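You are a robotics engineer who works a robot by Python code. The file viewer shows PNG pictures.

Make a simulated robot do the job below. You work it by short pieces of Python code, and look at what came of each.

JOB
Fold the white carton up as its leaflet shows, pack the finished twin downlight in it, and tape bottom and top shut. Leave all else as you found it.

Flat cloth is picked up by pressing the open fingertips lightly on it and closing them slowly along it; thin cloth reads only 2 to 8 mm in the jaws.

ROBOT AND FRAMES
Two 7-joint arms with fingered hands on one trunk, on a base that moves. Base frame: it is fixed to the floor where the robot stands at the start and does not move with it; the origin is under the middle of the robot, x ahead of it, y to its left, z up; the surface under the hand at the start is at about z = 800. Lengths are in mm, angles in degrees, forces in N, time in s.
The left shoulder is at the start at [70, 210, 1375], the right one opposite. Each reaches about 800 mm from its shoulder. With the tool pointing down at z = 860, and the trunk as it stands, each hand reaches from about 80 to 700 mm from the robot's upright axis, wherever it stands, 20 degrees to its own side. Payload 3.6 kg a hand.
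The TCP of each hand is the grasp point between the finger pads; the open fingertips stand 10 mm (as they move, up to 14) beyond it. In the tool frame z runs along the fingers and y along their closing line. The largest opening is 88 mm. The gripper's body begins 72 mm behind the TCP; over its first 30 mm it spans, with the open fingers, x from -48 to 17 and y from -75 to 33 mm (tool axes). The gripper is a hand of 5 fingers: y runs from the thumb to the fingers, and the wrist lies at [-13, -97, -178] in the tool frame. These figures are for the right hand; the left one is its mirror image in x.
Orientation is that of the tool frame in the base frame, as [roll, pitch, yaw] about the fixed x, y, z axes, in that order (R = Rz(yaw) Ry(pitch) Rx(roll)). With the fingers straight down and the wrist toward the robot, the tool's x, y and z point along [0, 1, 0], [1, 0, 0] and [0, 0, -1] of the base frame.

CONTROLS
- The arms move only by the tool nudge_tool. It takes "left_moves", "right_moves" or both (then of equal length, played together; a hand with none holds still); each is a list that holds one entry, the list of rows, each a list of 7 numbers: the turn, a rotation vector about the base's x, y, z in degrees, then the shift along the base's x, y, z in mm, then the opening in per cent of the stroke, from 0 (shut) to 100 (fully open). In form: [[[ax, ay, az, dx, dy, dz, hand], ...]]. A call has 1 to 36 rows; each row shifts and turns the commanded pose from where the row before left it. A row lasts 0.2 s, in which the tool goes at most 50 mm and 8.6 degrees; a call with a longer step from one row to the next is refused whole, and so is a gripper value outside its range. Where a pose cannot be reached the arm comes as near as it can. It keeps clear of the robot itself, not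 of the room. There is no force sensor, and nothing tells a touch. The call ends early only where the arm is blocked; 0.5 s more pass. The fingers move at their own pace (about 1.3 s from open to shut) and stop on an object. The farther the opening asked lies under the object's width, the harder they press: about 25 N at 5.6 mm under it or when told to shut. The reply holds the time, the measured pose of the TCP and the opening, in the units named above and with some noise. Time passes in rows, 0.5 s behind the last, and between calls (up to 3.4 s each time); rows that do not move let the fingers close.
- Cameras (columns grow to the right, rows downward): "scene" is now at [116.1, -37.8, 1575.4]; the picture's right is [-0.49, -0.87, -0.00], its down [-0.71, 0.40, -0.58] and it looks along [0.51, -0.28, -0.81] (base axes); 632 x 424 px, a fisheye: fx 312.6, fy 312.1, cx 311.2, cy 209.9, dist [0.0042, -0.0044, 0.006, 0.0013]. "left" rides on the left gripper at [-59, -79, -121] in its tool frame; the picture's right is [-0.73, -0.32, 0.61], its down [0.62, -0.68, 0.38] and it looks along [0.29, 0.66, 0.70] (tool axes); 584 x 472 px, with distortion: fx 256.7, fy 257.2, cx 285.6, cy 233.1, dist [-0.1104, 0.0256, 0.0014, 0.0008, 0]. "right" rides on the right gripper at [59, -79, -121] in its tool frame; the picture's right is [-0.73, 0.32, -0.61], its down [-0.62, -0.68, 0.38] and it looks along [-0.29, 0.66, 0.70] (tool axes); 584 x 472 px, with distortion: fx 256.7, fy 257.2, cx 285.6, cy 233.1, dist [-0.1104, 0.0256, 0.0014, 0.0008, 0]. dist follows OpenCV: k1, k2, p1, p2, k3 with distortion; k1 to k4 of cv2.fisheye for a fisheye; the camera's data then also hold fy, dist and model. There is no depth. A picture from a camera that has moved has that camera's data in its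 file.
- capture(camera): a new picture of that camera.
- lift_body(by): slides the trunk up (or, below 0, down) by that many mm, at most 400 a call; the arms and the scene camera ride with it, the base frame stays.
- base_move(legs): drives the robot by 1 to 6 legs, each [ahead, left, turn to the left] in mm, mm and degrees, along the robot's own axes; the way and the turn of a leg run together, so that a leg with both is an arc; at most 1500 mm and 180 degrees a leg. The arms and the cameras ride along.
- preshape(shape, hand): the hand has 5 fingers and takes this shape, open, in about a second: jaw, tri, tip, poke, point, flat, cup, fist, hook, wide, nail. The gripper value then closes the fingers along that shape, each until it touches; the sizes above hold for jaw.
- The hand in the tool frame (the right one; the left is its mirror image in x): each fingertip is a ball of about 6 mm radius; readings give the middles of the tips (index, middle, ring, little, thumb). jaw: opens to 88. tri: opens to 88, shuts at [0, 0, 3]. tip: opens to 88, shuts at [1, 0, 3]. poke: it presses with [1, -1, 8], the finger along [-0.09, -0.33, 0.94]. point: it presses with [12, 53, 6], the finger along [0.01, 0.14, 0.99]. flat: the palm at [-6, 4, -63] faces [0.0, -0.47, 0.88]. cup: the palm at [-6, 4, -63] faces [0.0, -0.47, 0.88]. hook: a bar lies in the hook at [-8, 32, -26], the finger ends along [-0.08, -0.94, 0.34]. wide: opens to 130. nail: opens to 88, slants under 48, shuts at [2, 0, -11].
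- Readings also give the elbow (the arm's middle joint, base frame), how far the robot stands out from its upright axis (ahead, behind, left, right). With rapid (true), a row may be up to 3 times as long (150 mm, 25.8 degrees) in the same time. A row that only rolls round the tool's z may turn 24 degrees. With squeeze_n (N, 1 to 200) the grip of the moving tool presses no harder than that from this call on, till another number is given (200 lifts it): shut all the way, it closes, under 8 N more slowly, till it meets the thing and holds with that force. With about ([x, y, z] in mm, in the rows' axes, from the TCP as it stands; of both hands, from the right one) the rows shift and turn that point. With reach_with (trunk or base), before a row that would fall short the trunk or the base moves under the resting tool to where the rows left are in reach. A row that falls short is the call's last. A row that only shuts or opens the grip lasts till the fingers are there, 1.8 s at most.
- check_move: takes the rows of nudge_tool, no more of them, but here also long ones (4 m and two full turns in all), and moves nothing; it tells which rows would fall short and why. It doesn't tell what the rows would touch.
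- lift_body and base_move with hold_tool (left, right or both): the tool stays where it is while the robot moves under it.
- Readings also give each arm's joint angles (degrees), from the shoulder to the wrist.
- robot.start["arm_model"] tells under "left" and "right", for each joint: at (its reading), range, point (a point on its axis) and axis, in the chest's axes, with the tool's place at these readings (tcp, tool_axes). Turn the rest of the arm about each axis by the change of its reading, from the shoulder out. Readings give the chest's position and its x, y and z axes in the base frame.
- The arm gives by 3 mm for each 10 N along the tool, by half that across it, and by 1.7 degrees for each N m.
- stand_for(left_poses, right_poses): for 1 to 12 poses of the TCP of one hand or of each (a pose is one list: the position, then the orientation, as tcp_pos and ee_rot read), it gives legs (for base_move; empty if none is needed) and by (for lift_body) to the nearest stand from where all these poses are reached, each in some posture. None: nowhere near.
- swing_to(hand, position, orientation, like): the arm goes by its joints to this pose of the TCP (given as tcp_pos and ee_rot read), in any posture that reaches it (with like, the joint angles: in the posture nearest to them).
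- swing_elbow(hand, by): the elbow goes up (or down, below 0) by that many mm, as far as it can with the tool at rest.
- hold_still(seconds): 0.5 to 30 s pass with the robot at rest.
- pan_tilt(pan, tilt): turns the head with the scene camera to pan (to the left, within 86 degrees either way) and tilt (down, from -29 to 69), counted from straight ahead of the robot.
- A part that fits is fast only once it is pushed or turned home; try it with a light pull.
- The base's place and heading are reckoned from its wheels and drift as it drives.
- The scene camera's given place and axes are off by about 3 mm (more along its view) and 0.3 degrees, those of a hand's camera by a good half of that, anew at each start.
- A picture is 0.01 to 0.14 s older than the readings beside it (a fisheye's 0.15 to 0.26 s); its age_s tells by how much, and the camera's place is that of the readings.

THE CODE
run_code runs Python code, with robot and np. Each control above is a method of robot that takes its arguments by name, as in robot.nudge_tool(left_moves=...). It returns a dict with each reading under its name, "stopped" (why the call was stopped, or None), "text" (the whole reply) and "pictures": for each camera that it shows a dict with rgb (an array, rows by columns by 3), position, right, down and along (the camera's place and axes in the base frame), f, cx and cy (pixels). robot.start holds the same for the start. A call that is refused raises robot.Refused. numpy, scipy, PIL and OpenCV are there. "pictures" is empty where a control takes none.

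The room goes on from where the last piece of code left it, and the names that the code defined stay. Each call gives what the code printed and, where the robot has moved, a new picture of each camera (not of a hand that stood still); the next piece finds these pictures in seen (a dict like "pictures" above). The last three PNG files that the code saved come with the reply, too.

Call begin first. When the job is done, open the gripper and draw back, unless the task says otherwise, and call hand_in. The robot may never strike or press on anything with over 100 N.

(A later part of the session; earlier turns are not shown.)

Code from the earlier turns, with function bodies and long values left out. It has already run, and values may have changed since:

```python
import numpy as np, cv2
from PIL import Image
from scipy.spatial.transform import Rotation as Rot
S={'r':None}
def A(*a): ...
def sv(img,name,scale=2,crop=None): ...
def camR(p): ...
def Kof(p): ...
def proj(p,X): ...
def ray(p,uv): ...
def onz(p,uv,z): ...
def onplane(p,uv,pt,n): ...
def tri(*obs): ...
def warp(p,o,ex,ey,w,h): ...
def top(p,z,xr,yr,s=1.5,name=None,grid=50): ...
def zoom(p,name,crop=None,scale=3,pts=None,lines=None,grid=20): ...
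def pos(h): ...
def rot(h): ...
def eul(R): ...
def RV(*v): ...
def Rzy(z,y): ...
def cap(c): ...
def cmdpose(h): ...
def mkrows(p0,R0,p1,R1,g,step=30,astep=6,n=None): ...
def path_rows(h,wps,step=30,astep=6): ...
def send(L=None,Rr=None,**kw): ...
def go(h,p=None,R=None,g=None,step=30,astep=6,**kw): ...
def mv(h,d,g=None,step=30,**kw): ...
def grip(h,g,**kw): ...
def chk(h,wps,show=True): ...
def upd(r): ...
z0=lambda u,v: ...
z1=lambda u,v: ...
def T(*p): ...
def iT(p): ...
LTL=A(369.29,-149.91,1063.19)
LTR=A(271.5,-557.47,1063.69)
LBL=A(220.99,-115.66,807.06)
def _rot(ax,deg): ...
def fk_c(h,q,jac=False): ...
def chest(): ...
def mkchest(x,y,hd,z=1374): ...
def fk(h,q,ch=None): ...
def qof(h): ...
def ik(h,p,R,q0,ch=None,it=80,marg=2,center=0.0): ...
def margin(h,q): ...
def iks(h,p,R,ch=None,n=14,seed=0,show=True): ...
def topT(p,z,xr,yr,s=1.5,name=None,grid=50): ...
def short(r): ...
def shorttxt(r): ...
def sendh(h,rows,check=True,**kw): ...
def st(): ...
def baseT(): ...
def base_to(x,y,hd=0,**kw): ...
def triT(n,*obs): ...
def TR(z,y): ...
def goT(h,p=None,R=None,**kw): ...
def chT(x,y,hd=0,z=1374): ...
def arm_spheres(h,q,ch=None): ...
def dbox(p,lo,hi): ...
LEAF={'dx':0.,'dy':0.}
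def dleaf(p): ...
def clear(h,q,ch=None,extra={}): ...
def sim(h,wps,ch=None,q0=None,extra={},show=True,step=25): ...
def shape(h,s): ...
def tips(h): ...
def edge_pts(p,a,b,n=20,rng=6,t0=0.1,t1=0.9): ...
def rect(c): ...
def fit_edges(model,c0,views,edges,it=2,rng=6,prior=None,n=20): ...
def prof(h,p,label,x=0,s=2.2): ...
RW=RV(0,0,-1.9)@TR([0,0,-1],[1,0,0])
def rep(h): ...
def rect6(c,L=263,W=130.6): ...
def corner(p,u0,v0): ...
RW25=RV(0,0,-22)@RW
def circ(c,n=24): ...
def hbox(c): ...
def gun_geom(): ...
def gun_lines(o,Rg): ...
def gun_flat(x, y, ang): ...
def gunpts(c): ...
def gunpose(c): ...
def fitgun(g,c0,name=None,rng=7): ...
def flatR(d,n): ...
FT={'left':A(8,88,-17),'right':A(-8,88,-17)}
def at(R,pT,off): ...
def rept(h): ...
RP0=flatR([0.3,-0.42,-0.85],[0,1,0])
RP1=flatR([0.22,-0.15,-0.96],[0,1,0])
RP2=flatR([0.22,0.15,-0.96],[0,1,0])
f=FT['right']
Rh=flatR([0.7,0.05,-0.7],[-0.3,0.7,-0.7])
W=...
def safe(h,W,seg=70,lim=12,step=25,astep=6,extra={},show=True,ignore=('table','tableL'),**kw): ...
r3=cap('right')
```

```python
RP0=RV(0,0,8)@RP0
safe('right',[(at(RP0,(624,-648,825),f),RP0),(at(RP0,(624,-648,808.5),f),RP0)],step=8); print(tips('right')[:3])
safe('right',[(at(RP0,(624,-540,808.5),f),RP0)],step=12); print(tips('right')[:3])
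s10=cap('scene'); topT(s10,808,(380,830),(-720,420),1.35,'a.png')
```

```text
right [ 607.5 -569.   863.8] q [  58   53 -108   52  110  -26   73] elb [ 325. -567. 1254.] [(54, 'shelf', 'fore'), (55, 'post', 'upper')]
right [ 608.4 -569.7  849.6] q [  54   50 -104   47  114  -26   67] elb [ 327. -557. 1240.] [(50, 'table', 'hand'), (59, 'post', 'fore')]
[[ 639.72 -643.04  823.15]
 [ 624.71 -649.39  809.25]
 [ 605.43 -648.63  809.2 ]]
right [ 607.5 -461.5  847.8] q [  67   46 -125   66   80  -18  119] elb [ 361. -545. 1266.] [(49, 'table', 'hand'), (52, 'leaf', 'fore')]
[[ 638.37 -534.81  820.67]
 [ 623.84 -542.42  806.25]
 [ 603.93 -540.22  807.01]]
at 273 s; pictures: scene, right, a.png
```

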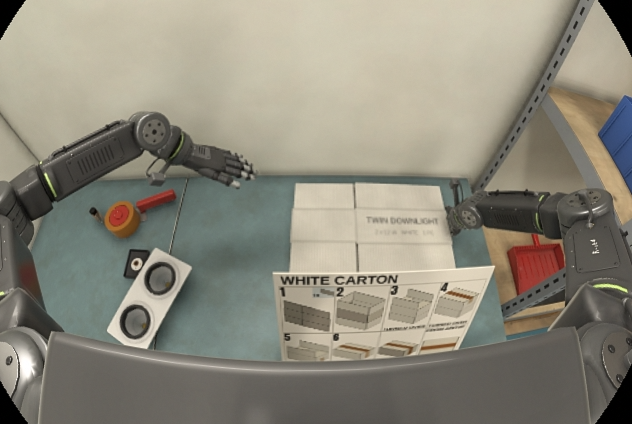

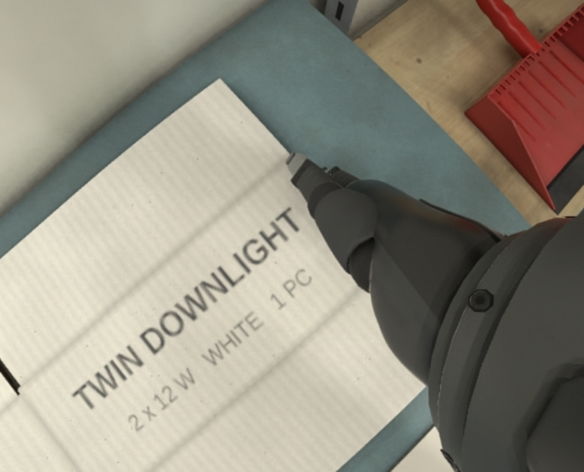

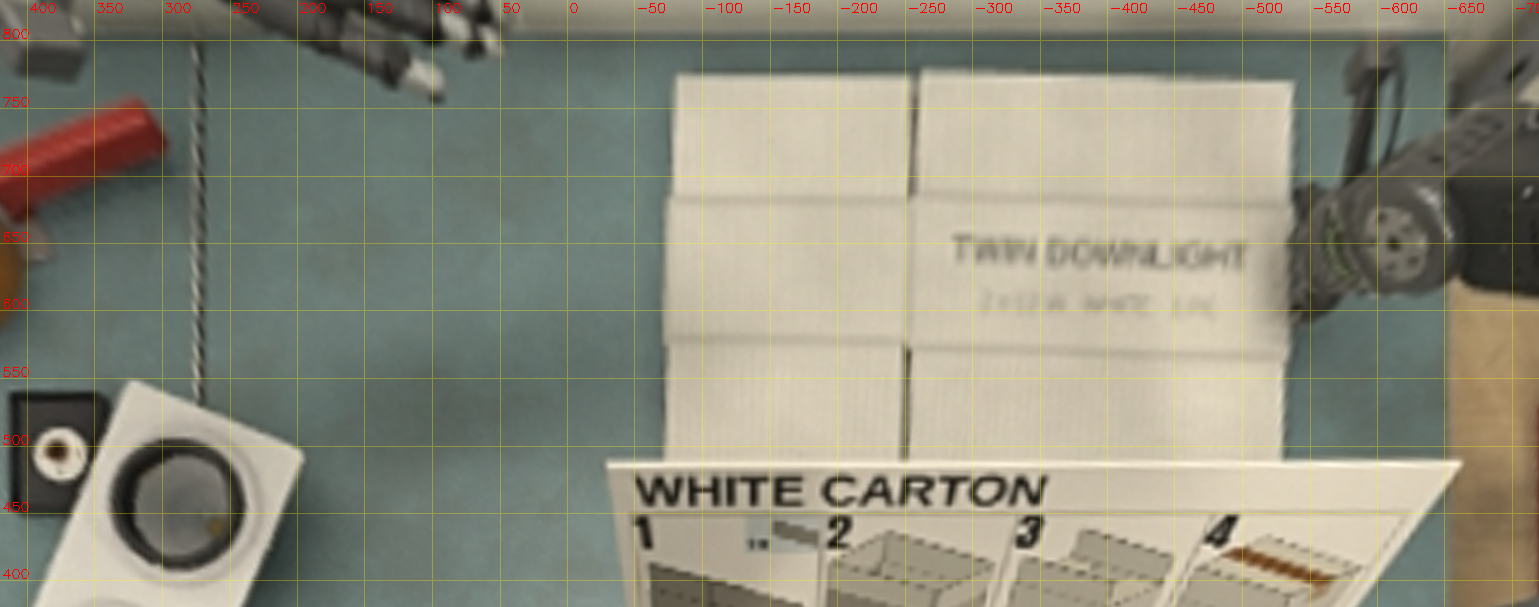

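```python
def RVT(*v): return RV(T(*v))
R_a=RVT(14,0,0)@RP0; R_b=RVT(28,0,0)@RP0
res=sim('right',[(at(R_a,(627,-430,809),f),R_a),(at(R_b,(632,-330,809),f),R_b),(at(R_b,(638,-228,809),f),R_b)])
safe('right',[(at(R_a,(627,-430,809),f),R_a)],step=12,seg=55); print(tips('right')[:3])
safe('right',[(at(R_b,(632,-330,809),f),R_b)],step=12,seg=55); print(tips('right')[:3])
s10=cap('scene'); topT(s10,808,(380,830),(-720,420),1.35,'a.png')
```

```text
[ 610 -363  867] q [  65   44 -120   72   91  -15  114] err 0.0 m 23 elb [ 368 -532 1259] clr (48, 'leaf', 'fore')
[ 615 -279  881] q [  56   40 -105   70  109  -16   96] err 0.0 m 30 elb [ 362 -515 1226] clr (35, 'leaf', 'fore')
[ 621 -177  881] q [  69   23 -128   69   79   -4  148] err 0.0 m 19 elb [ 421 -438 1250] clr (41, 'leaf', 'fore')
right [ 610.2 -361.2  867. ] q [  65   44 -118   73   87  -16  117] elb [ 363. -538. 1258.] [(48, 'leaf', 'fore'), (56, 'table', 'hand')]
[[ 641.01 -426.05  823.33]
 [ 626.42 -429.52  806.9 ]
 [ 605.43 -427.43  808.63]]
right [ 614.7 -279.4  882. ] q [  55   41 -103   71  105  -16   98] elb [ 355. -522. 1224.] [(33, 'leaf', 'fore'), (55, 'table', 'hand')]
[[ 645.99 -331.78  824.22]
 [ 631.31 -330.27  808.8 ]
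 [ 610.5  -329.64  809.4 ]]
at 279 s; pictures: scene, right, a.png
```

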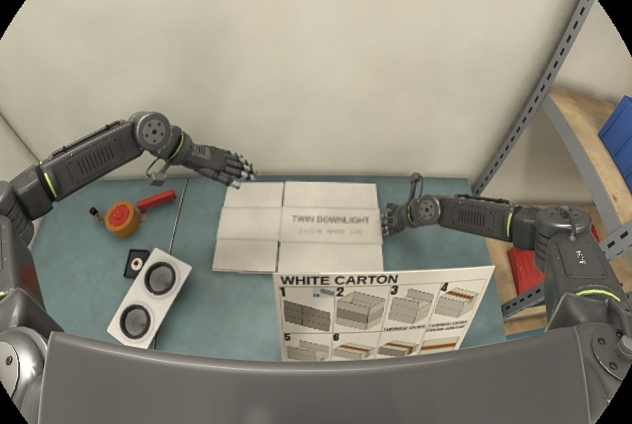

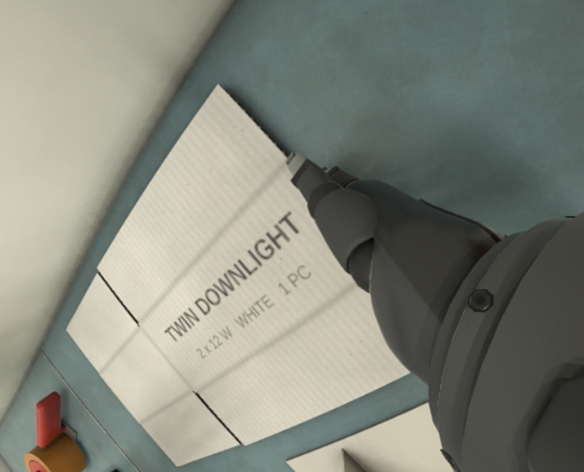

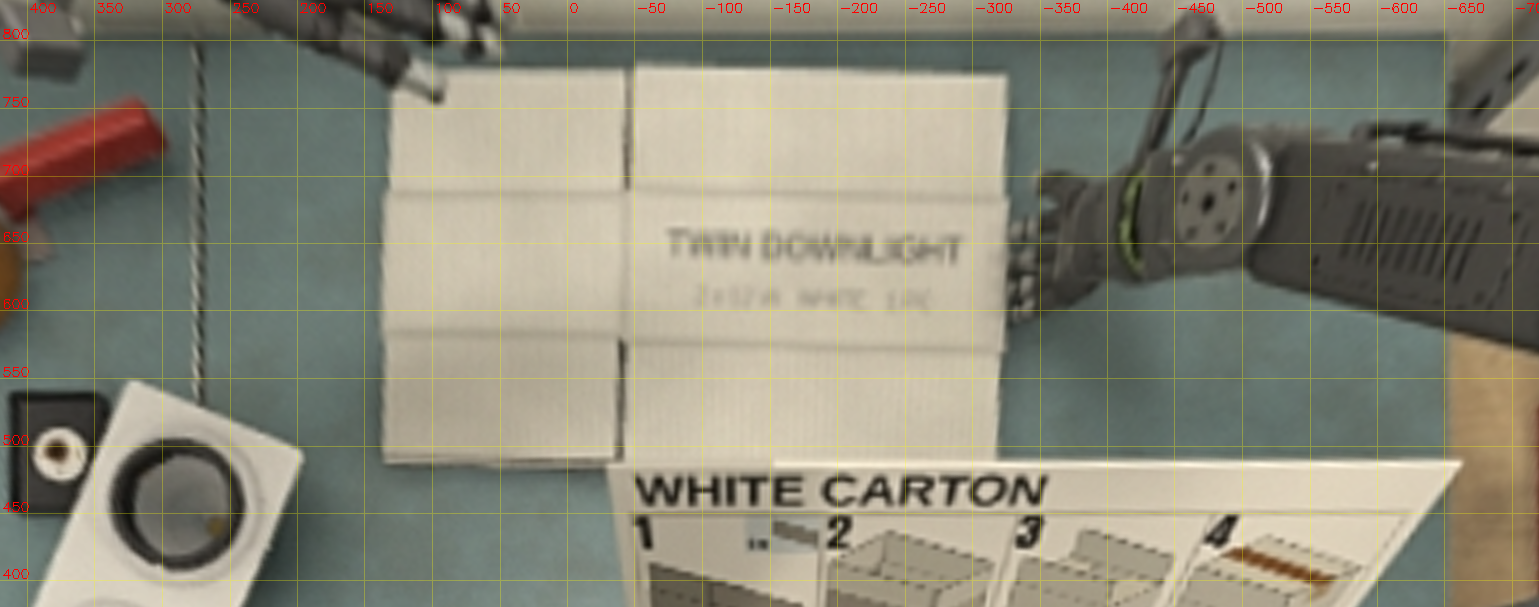

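```python
R_c=RVT(0,9,0)@RVT(24,0,0)@RP0
res=sim('right',[(at(R_b,(636,-226,809),f),R_b)])
res=sim('right',[(at(R_c,(636,-226,809),f),R_c)])
print(np.round(iT(np.array(S['r']['right_fingertips'])@R_c.T),1))
```

```text
[ 619 -175  881] q [  64   26 -119   70   77  -10  143] err 0.0 m 28 elb [ 408 -449 1235] clr (38, 'leaf', 'fore')
[ 630 -170  879] q [  64   22 -113   62   99  -25  121] err 0.0 m 34 elb [ 414 -429 1231] clr (44, 'leaf', 'fore')
[[ 22.1 -56.3 -58.3]
 [  5.1 -55.8 -71.3]
 [-15.3 -55.1 -67.4]
 [-37.6 -56.9 -51. ]
 [ 37.4 -58.  -17.2]]
at 279 s; pictures: none, as the robot has not moved
```

```python
safe('right',[(at(R_b,(636,-226,809),f),R_b)],step=12,seg=55); print(tips('right')[:3])
safe('right',[(at(R_b,(636,-245,830),f),R_b),(at(R_b,(630,-300,1000),f),R_b)])
s10=cap('scene'); topT(s10,808,(380,830),(-720,420),1.35,'a.png'); st()
```

```text
right [ 620.5 -175.7  880.9] q [  62   27 -114   70   73  -13  143] elb [ 400. -456. 1228.] [(49, 'leaf', 'fore'), (53, 'table', 'hand')]
[[ 651.32 -228.8   823.57]
 [ 637.57 -227.66  808.42]
 [ 616.25 -227.39  808.98]]
right pos err [-3.6   2.77  0.3 ]
right [ 615.1 -192.1  902.5] q [  64   32 -114   77   74  -13  141] elb [ 394. -484. 1241.] [(58, 'leaf', 'fore'), (74, 'table', 'hand')]
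right [ 613.4 -247.1 1072.6] q [  86   53 -112  104   82  -30  140] elb [ 359. -569. 1340.] [(56, 'post', 'upper'), (93, 'shelf', 'upper')]
left T [ 583.1   72.7 1049.3] z [-0.03  0.1  -0.99] y [ 0.27 -0.96 -0.1 ] open 0.0 flat q [ 74  56 -92  96 100 -51 -42] elbT [ 339.  318. 1315.]
right T [ 613.4 -247.1 1072.6] z [ 0.18  0.91 -0.36] y [ 0.31 -0.4  -0.86] open 0.0 flat q [  86   53 -112  104   82  -30  140] elbT [ 359. -569. 1340.]
baseT [  83.93 -130.72] hd -0.1 chest z 1367.6 t 286.7
at 287 s; pictures: scene, right, a.png
```

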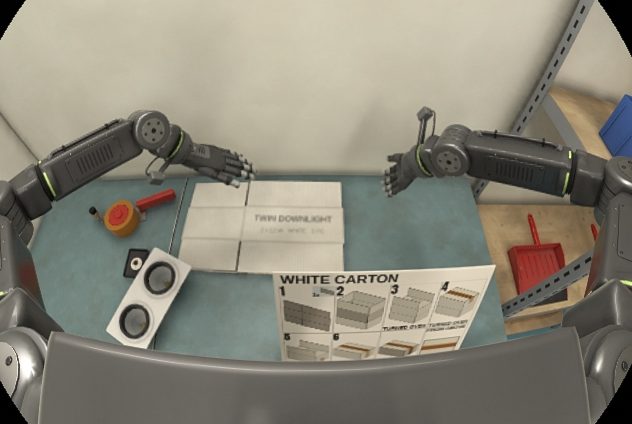

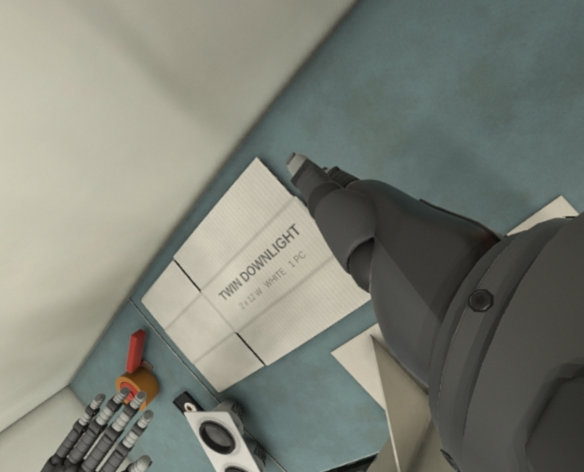

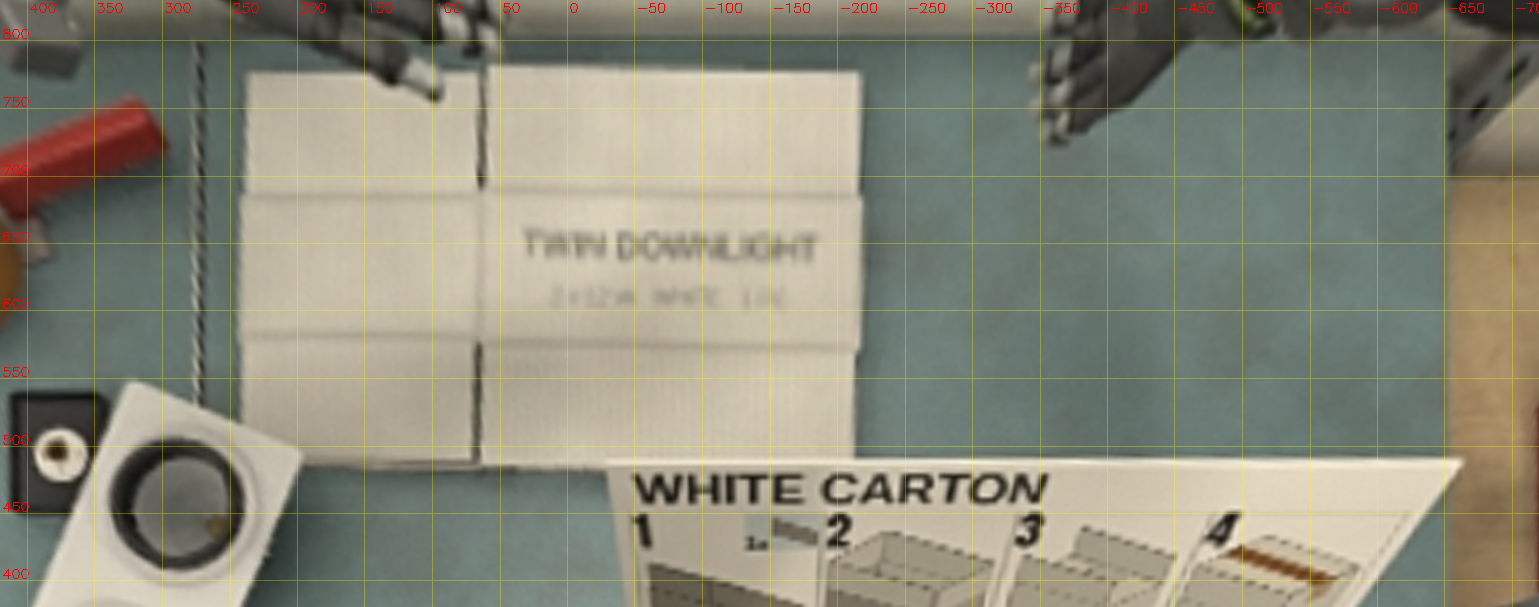

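```python
def Rleaf(t): 
    t=np.radians(t);return TR([-np.sin(t),0,-np.cos(t)],[np.cos(t),0,-np.sin(t)])
shape('right','jaw')
W=[((500,-270,1130),TR([0,0.4,-0.9],[0.9,-0.2,0])),((412,-265,1110),Rleaf(22)),((387,-265,1050),Rleaf(24)),((295,-265,1085),Rleaf(11)),((295,-440,1100),Rleaf(11)),((635,-440,1100),Rleaf(11)),((727,-440,1050),Rleaf(24))]
res=sim('right',W)
```

```text
[ 500 -270 1130] q [ 103   62 -122  140   38  -56  116] err 0.0 m 4 elb [ 318 -599 1391] clr (24, 'post', 'upper')
[ 412 -265 1110] q [ 110   46 -125  142   66  -68   99] err 1.2 m 2 elb [ 376 -545 1429] clr (29, 'post', 'upper')
[ 387 -265 1050] q [  99   44 -130  141   53  -67  106] err 1.2 m 2 elb [ 391 -536 1389] clr (13, 'leaf', 'hand')
[ 295 -265 1085] q [ 101   15 -129  142   65  -79  131] err 91.7 m 2 elb [ 454 -397 1410] clr (5, 'leaf', 'hand')
[ 295 -440 1100] q [ 125  138 -131  142   71  -79    9] err 108.2 m 2 elb [  -9 -560 1229] clr (3, 'leaf', 'hand')
[ 635 -440 1100] q [ 114   53 -138   97   80  -41   48] err 58.6 m 2 elb [ 345 -573 1430] clr (22, 'post', 'upper')
[ 727 -440 1050] q [  90   29 -124   42  115  -55    9] err 0.0 m 10 elb [ 436 -465 1351] clr (21, 'wall', 'hand')
at 288 s; pictures: scene, right
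```

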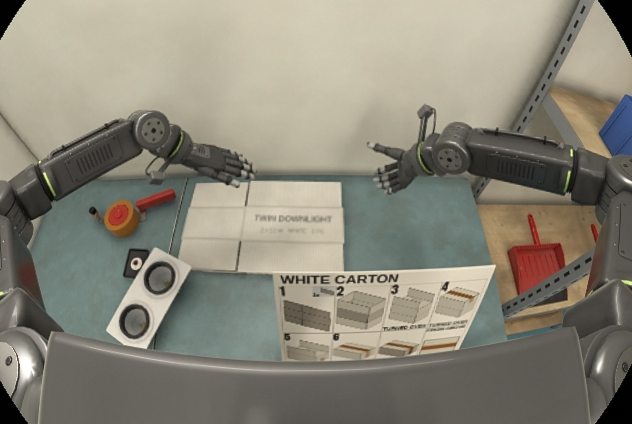

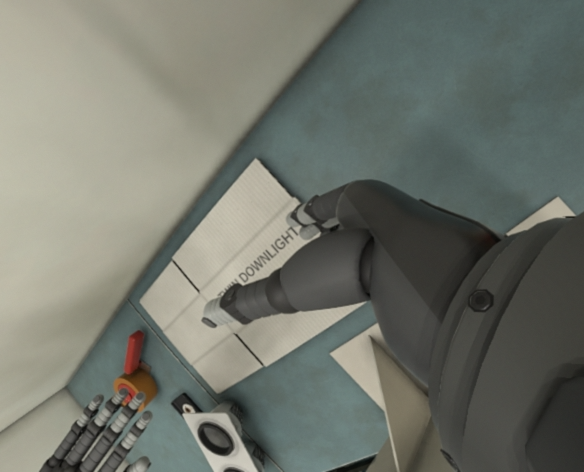

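```python
ch=chT(-110,-90,0,1390)
q,e=ik('right',T(420,-207,1095),rot('right'),qof('right'),ch)
W=[((430,-230,1150),TR([0,0.5,-0.85],[0.9,-0.2,0])),((412,-265,1110),Rleaf(22)),((387,-265,1050),Rleaf(24)),((295,-265,1085),Rleaf(11)),((295,-440,1100),Rleaf(11)),((430,-440,1100),Rleaf(11))]
res=sim('right',W,ch=ch,q0=q)
ch=chT(85,-90,0,1390)
res=sim('right',[((635,-440,1100),Rleaf(11)),((727,-440,1050),Rleaf(24))],ch=ch,q0=res[-1][0])
```

```text
[ 430 -230 1150] q [ 100   53 -119  112   54  -36  101] err 0.0 m 28 elb [ 162 -527 1415] clr (14, 'leaf', 'hand')
[ 412 -265 1110] q [ 107   37 -129   97   86  -53   61] err 0.0 m 18 elb [ 210 -465 1448] clr (76, 'leaf', 'hand')
[ 387 -265 1050] q [ 101   36 -132   98   80  -48   66] err 0.0 m 15 elb [ 217 -461 1420] clr (13, 'leaf', 'hand')
[ 295 -265 1085] q [ 108   48 -136  132   46  -58   99] err 0.0 m 11 elb [ 172 -514 1439] clr (13, 'leaf', 'hand')
[ 295 -440 1100] q [ 123   86 -145  124   59  -52   49] err 0.0 m 2 elb [   4 -603 1393] clr (78, 'leaf', 'hand')
[ 430 -440 1100] q [ 112   57 -140   94   81  -37   42] err 0.0 m 2 elb [ 133 -547 1439] clr (60, 'leaf', 'hand')
[ 635 -440 1100] q [ 111   56 -139   91   84  -37   40] err 0.0 m 8 elb [ 336 -541 1439] clr (82, 'post', 'upper')
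[ 727 -440 1050] q [  83   26 -122   26  120  -57   -4] err 0.0 m 10 elb [ 435 -411 1340] clr (21, 'wall', 'hand')
at 288 s; pictures: none, as the robot has not moved
```

```python
safe('right',[((610,-270,1160),TR([0,0.5,-0.85],[0.9,-0.2,0]))])
mv('left',T(0,60,0))
base_to(-110,-90,0); upd(robot.lift_body(by=20)); st()
safe('right',[((420,-268,1125),Rleaf(22))],g=50)
r4=cap('right'); upd(robot.pan_tilt(pan=-12,tilt=50)); s11=cap('scene')
ln=[(LTL,LTR),(LTL,LBL),(LTR,LTR+LBL-LTL)]
zoom(r4,'a.png',None,2.2,lines=ln); 
```

```text
right [ 610.2 -270.  1159.6] q [ 104   56 -118  118   56  -40  101] elb [ 340. -581. 1403.] [(44, 'post', 'upper'), (133, 'shelf', 'upper')]
left T [ 386.5  175.6 1069.1] z [-0.03  0.1  -0.99] y [ 0.27 -0.96 -0.1 ] open 0.0 flat q [ 72  62 -89  92 106 -55 -54] elbT [ 121.  377. 1334.]
right T [ 413.9 -228.5 1179.5] z [ 0.    0.51 -0.86] y [ 0.98 -0.17 -0.1 ] open 85.8 jaw q [ 104   56 -117  118   57  -40  100] elbT [ 144. -541. 1423.]
baseT [-109.94  -89.95] hd 0.0 chest z 1386.2 t 296.0
right [ 418.6 -268.9 1124. ] q [ 107   39 -124   97   87  -57   58] elb [ 206. -475. 1442.] [(92, 'leaf', 'hand'), (185, 'post', 'upper')]
at 301 s; pictures: scene, right, left, a.png
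```

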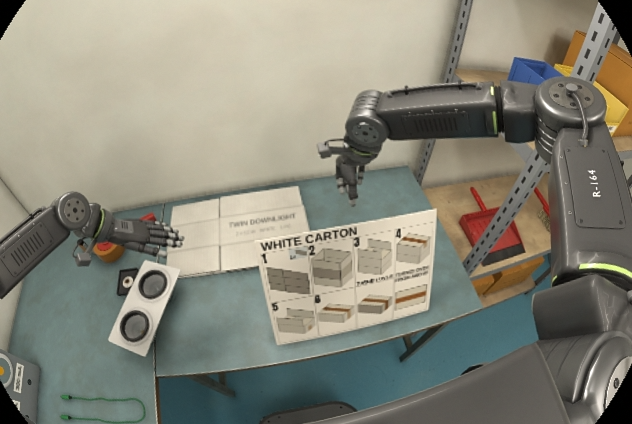

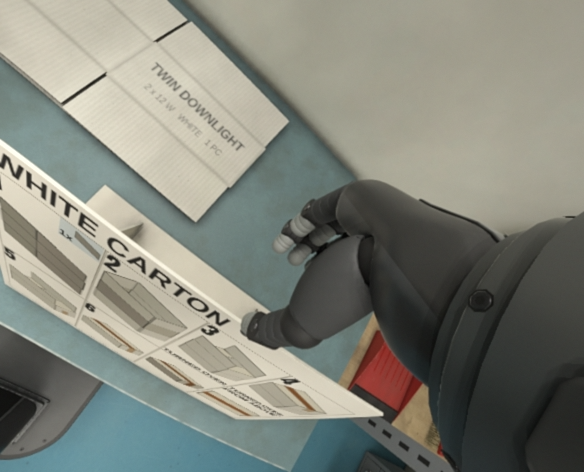

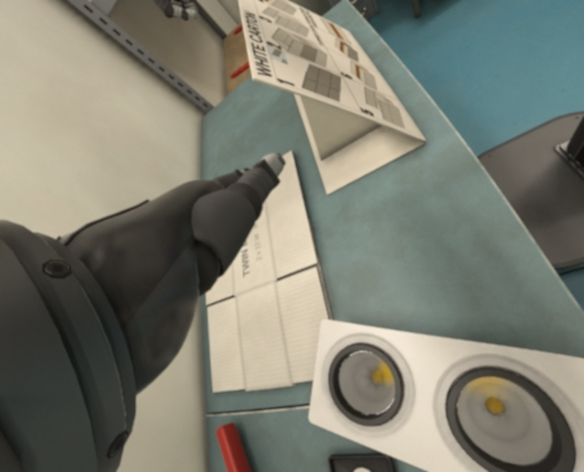

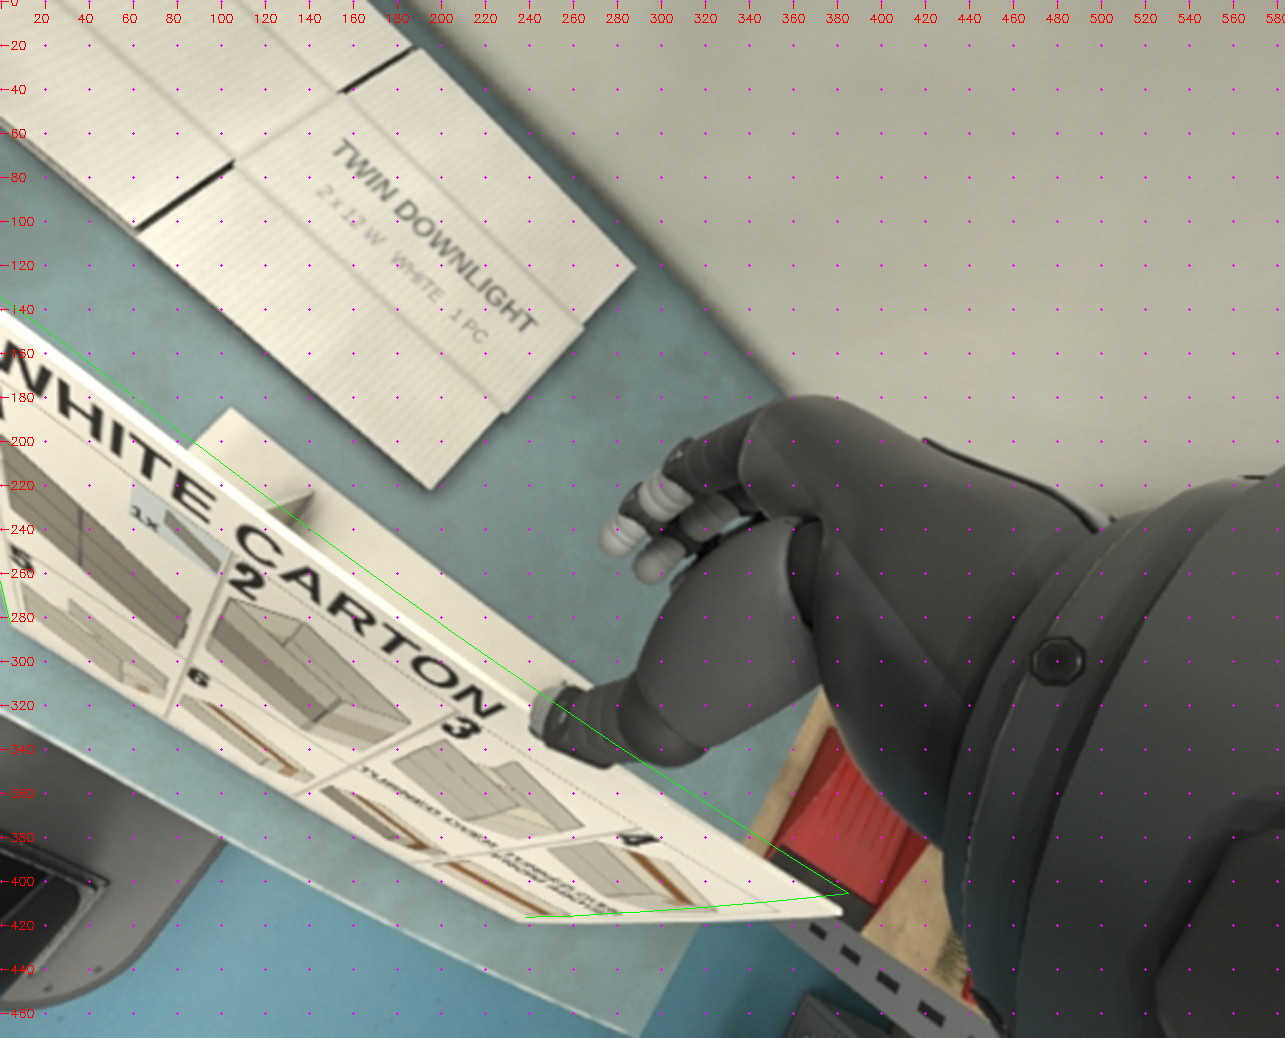

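```python
l7=cap('left')
pTR=triT('TR',(r4,(382,414)),(s11,(437,208.5)));pTL=triT('TL',(l7,(249,80)),(s11,(254,238.5)))
print(iT(onz(r4,[(0,143),(120,232),(236,316),(382,414)],1063)))
print('foot',iT(onz(r4,(104.5,185),803)),'table FR corner',iT(onz(r4,(290,470),800)))
LEAF0=dict(TL=pTL,TR=pTR)
```

```text
TR [ 386.8 -480.1 1067.3] [3.5 3.5]
TL [ 394.8  -65.2 1066.6] [1.1 1.1]
[[ 390.06  -83.78 1063.  ]
 [ 390.32 -175.6  1063.  ]
 [ 389.29 -281.45 1063.  ]
 [ 385.23 -480.62 1063.  ]]
foot [431.7  -63.91 803.  ] table FR corner [ 191.1  -650.13  800.  ]
at 301 s; pictures: none, as the robot has not moved
```

```python
safe('right',[((402,-269,1088),Rleaf(24)),((380.5,-269,1048),Rleaf(25))],step=8,lim=0)
grip('right',15); grip('right',0,squeeze_n=15); rep('right'); a=cap('right')
goT('right',(366,-269,1056),Rleaf(22),step=4,astep=1); rep('right'); b=cap('right'); l8=cap('left')
Image.fromarray(np.hstack([a['rgb'],b['rgb'],l8['rgb']])).save('a.png')
```

```text
right [ 402.3 -268.  1089.1] q [ 103   39 -125   98   84  -55   61] elb [ 208. -478. 1426.] [(54, 'leaf', 'hand'), (183, 'post', 'upper')]
right [ 379.4 -270.5 1047.5] q [  95   41 -122  100   76  -55   65] elb [ 204. -480. 1394.] [(6, 'leaf', 'hand'), (179, 'post', 'upper')]
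[ 379.6 -269.9 1047.3] op 5.5 tips [[4.6, 6.0, 2.7], [-9.6, 7.7, 2.6], [-23.7, 7.0, 0.2], [0.0, -2.9, 2.0]]
[ 366.9 -269.5 1056.9] op 5.1 tips [[4.9, 6.7, 2.9], [-9.6, 7.7, 2.6], [-23.7, 7.0, 0.2], [0.9, -3.9, 0.6]]
at 308 s; pictures: scene, right, a.png
```

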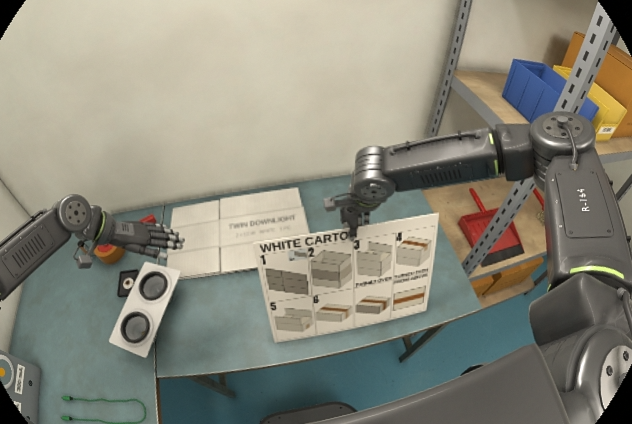

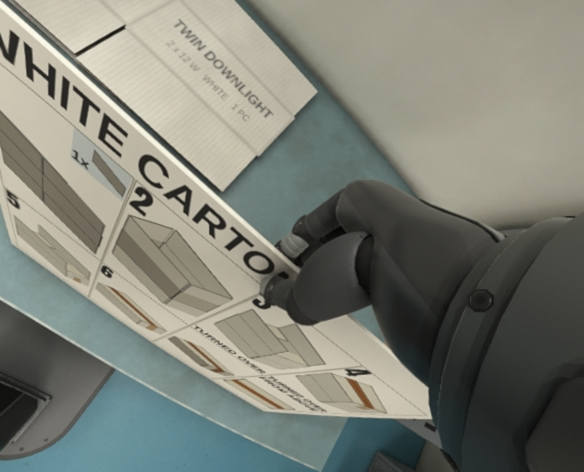

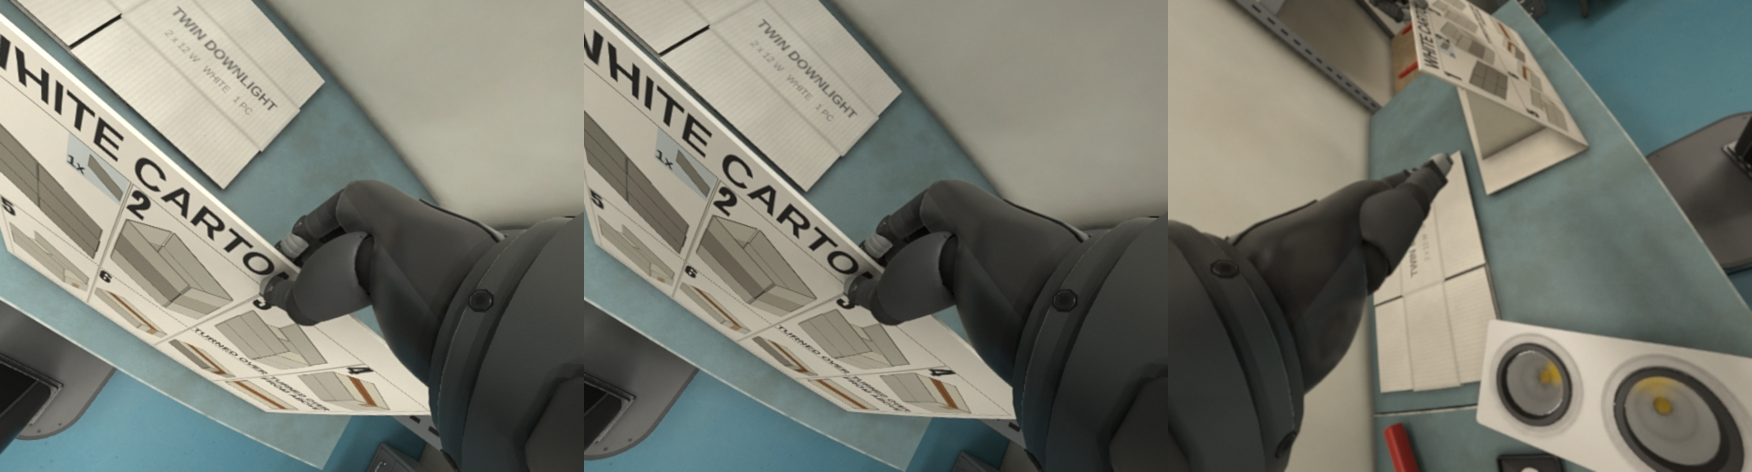

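```python
def arcp(x0,t,y): return (x0+284*np.sin(np.radians(t)),y,801+284*np.cos(np.radians(t)))
grip('right',0,squeeze_n=200)
rows=path_rows('right',[(T(*arcp(238,t,-269)),Rleaf(min(t-2,22)) ) for t in (23,19,15,12)],step=7,astep=2)
sendh('right',rows); rep('right'); a=cap('left')
mv('right',(0,0,25),step=6); rep('right'); upd(robot.hold_still(seconds=1)); b=cap('left')
Image.fromarray(np.hstack([zoom(x,None,(180,0,500,260),2.4) for x in (a,b)])).save('a.png')
```

```text
[ 298.1 -269.3 1080.5] op 3.2 tips [[4.3, 7.2, 2.7], [-9.7, 6.3, 2.5], [-21.6, 4.5, -0.1], [1.1, -2.5, 0.3]]
[ 298.2 -268.8 1104.5] op 3.0 tips [[5.0, 7.2, 2.9], [-9.7, 6.3, 2.5], [-23.5, 5.2, -0.3], [1.1, -2.5, 0.3]]
at 314 s; pictures: scene, right, a.png
```

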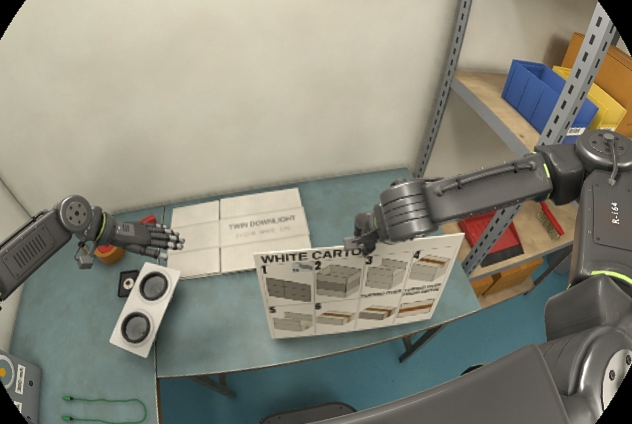

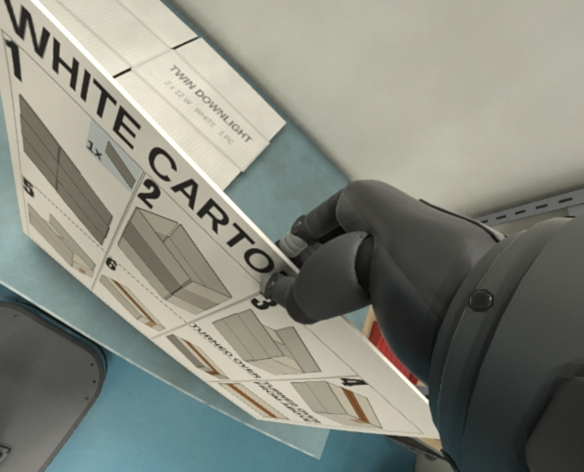

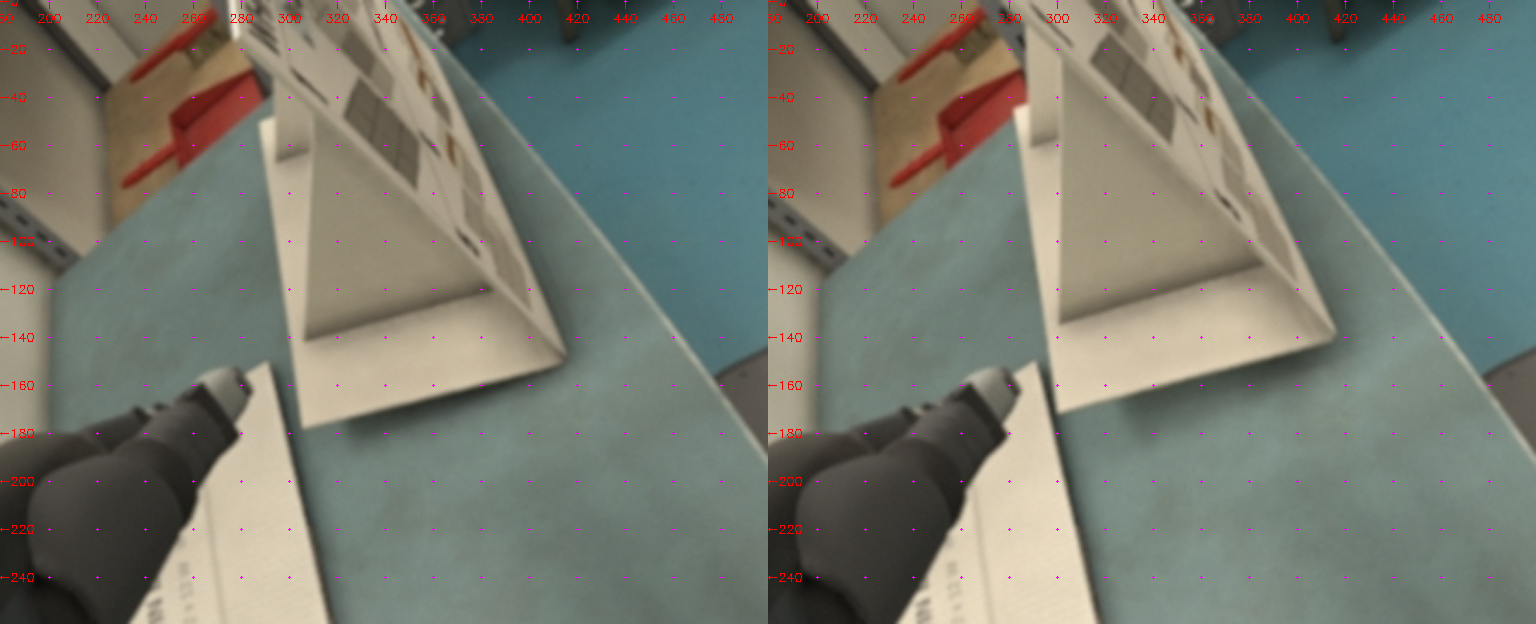

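```python
LEAF['dx']=2000  # carried: leave it out of the clearance test
safe('right',[((430,-438,1104),Rleaf(10))],step=14,seg=120)
upd(robot.base_move(legs=[[190,0,0]])); st(); rep('right')
r5=cap('right'); s12=cap('scene'); topT(s12,803,(380,830),(-720,420),1.35,'a.png')
```

```text
right [ 428.4 -437.5 1102.4] q [ 102   64 -121   97   74  -47   41] elb [ 112. -566. 1400.] [(153, 'post', 'fore'), (176, 'shelf', 'fore')]
left T [ 580.   173.7 1068.7] z [-0.03  0.1  -0.99] y [ 0.26 -0.96 -0.11] open 0.0 flat q [ 73  62 -89  94 106 -55 -53] elbT [ 306.  380. 1336.]
right T [ 621.8 -437.7 1102.2] z [-0.18 -0.   -0.98] y [ 0.98 -0.   -0.18] open 2.4 jaw q [ 102   65 -121   98   73  -47   42] elbT [ 300. -567. 1399.]
baseT [ 78.1  -88.41] hd 0.1 chest z 1382.6 t 320.9
[ 621.8 -437.7 1102.2] op 2.4 tips [[5.1, 5.9, 3.0], [-9.7, 6.3, 2.5], [-23.5, 5.2, -0.3], [0.5, -4.1, 0.3]]
at 321 s; pictures: scene, right, left, a.png
```

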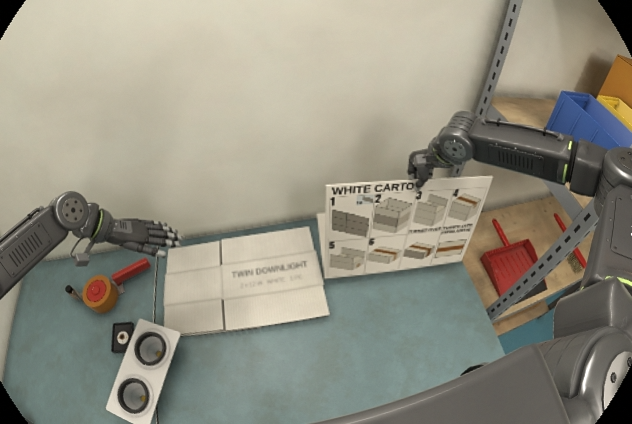

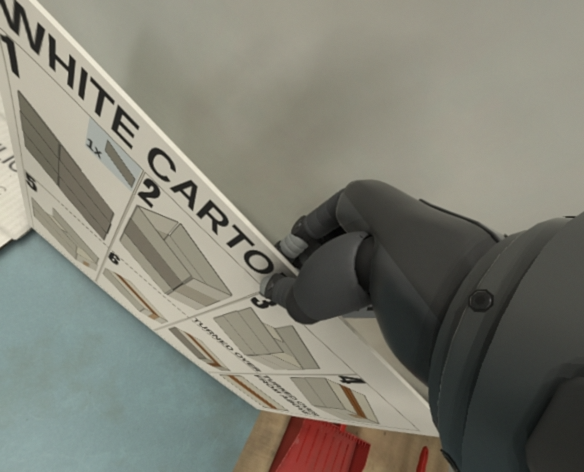

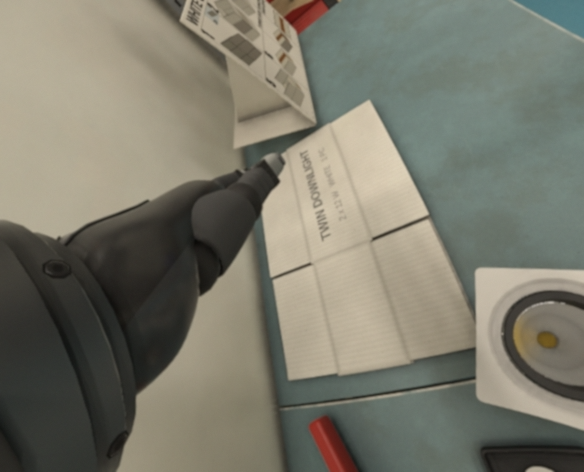

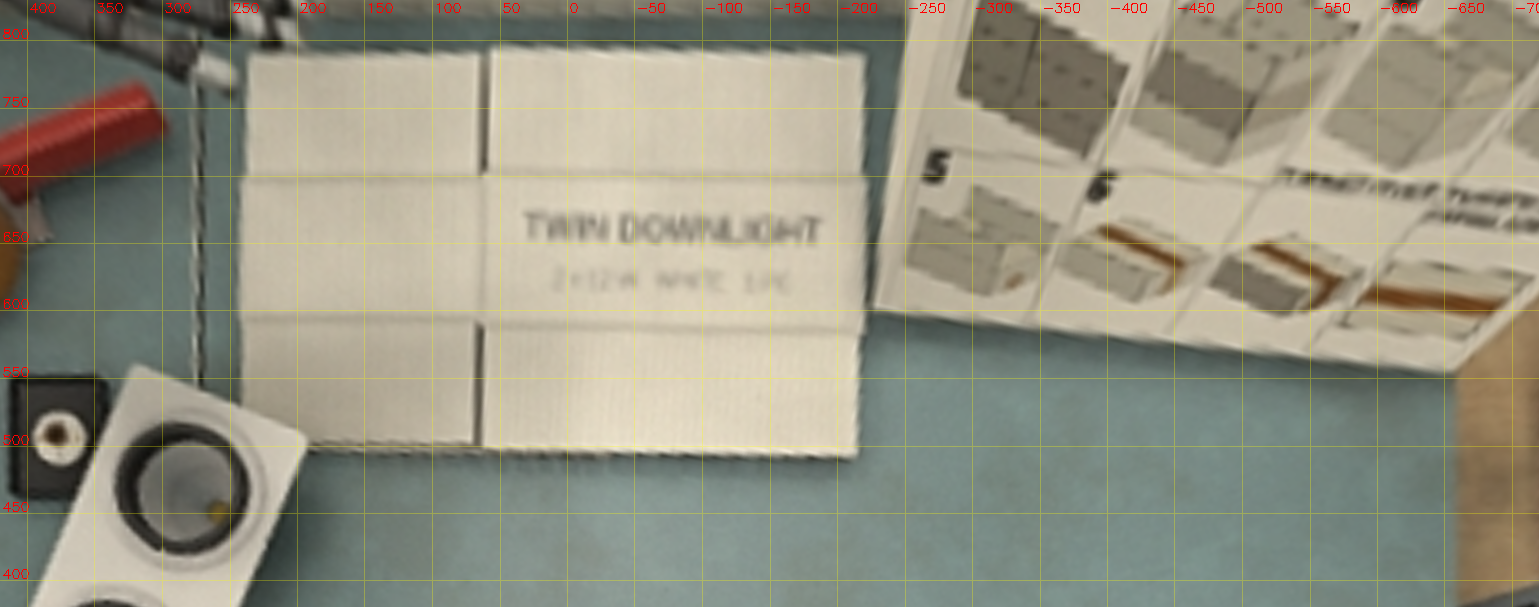

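```python
Y5=RV(0,0,4)
goT('right',(622,-441,1102),Y5@Rleaf(10),astep=1)
goT('right',(622,-441,1079),Y5@Rleaf(10),step=5)
rows=path_rows('right',[(T(*arcp(563,t,-441)),Y5@Rleaf(min(t-2,22)) ) for t in (15,19,23,27,30)],step=7,astep=2)
sendh('right',rows); rep('right'); a=cap('left')
grip('right',20);grip('right',50); b=cap('left'); st()
Image.fromarray(np.hstack([zoom(x,None,(160,0,420,200),3) for x in (a,b)])).save('a.png')
```

```text
[ 705.6 -439.8 1049.3] op 1.6 tips [[5.1, 5.9, 3.0], [-9.1, 5.1, 1.7], [-23.5, 5.2, -0.3], [0.8, -3.8, 0.9]]
left T [ 577.6  174.6 1069.2] z [-0.03  0.1  -0.99] y [ 0.27 -0.96 -0.11] open 0.0 flat q [ 72  62 -89  93 106 -55 -53] elbT [ 307.  379. 1331.]
right T [ 705.1 -440.3 1047.6] z [-0.38 -0.03 -0.93] y [ 0.92  0.07 -0.38] open 42.5 jaw q [  85   38 -111   49  102  -54    5] elbT [ 406. -469. 1350.]
baseT [ 78.1  -88.41] hd 0.1 chest z 1383.2 t 329.0
at 329 s; pictures: scene, right, a.png
```

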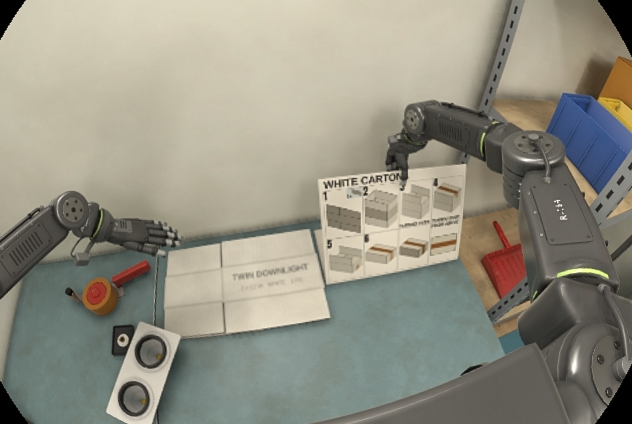

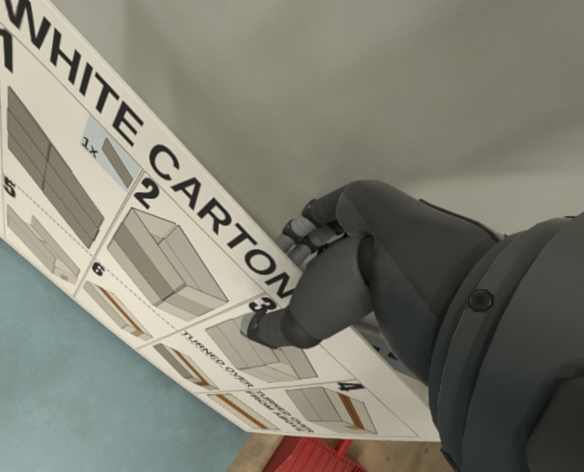

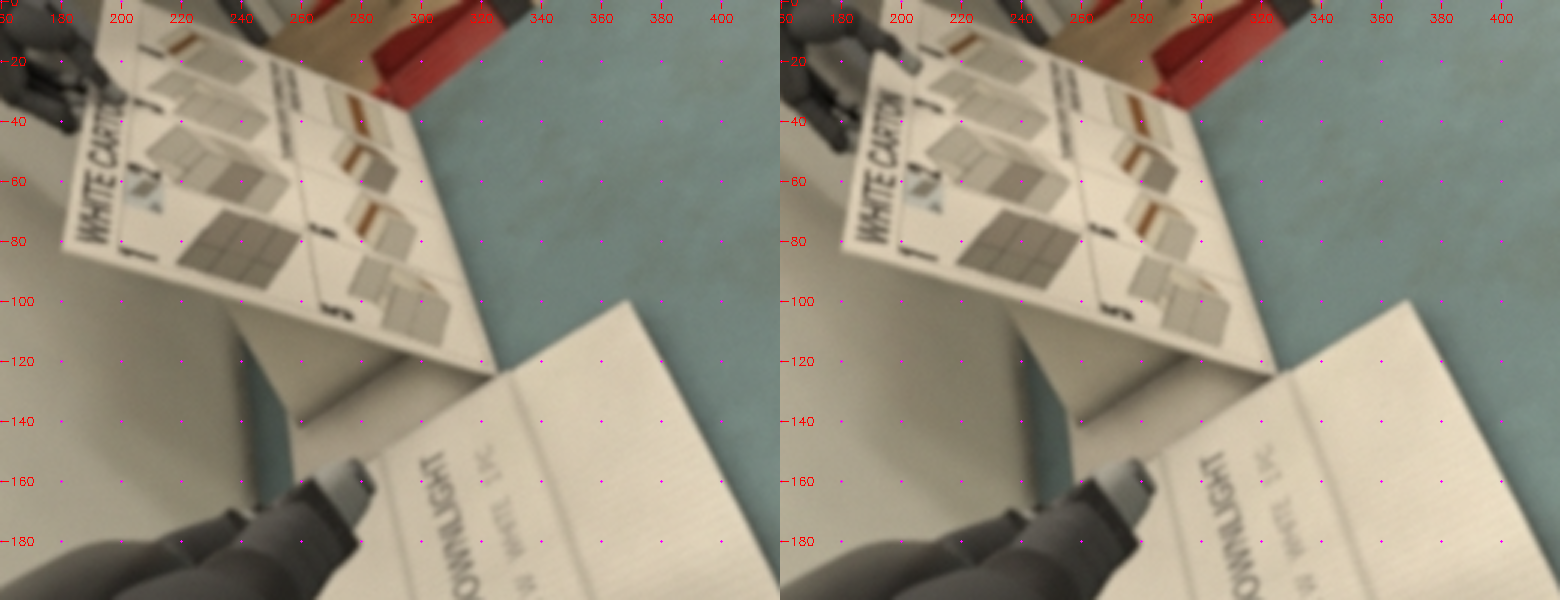

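```python
goT('right',(722,-440,1090),step=12)
LEAF['dx']=325;LEAF['dy']=-172
safe('right',[((690,-400,1120),Rleaf(10)),((560,-330,1120),TR([0.3,0.3,-0.9],[0.9,0,0.3]))])
base_to(30,-130,0); upd(robot.lift_body(by=-50))
upd(robot.swing_elbow(hand='right',by=-130)); st()
shape('left','tri'); 
res=sim('left',[((400,250,960),RW25),((375,275,905),RW25),((375,275,870),RW25),((310,410,890),RV(0,0,-35)@RW)])
```

```text
right [ 690.3 -399.7 1118.4] q [ 100   49 -120   81   84  -46   37] elb [ 363. -516. 1412.] [(71, 'wall', 'hand'), (80, 'leaf', 'hand')]
right [ 561.2 -330.1 1119.8] q [  82   79 -111  128    6  -34  101] elb [ 232. -596. 1365.] [(72, 'post', 'upper'), (121, 'shelf', 'upper')]
left T [ 527.7  134.9 1019.6] z [-0.03  0.1  -0.99] y [ 0.27 -0.96 -0.11] open 0.0 flat q [ 72  61 -89  92 106 -55 -54] elbT [ 264.  334. 1288.]
right T [ 513.1 -371.7 1070.5] z [ 0.3   0.31 -0.9 ] y [ 0.95 -0.    0.31] open 42.3 jaw q [  1  63 -17 128  29 -43  56] elbT [ 129. -611. 1188.]
baseT [  29.03 -127.75] hd 0.1 chest z 1336.6 t 340.1
[400 250 960] q [  58   93 -100  116   57  -16   17] err 0.0 m 28 elb [ 108  389 1324] clr (185, 'table', 'hand')
[375 275 905] q [  54   89 -107  107   34   -4   37] err 0.0 m 31 elb [ 119  387 1311] clr (130, 'table', 'hand')
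[375 275 870] q [ 28  84 -84 101  -4  -3  74] err 0.0 m 40 elb [ 130  383 1285] clr (95, 'table', 'hand')
[310 410 890] q [  0  91 -62  79   7  34  52] err 0.0 m 45 elb [ 112  388 1315] clr (98, 'tableL', 'hand')
at 341 s; pictures: scene, right, left
```

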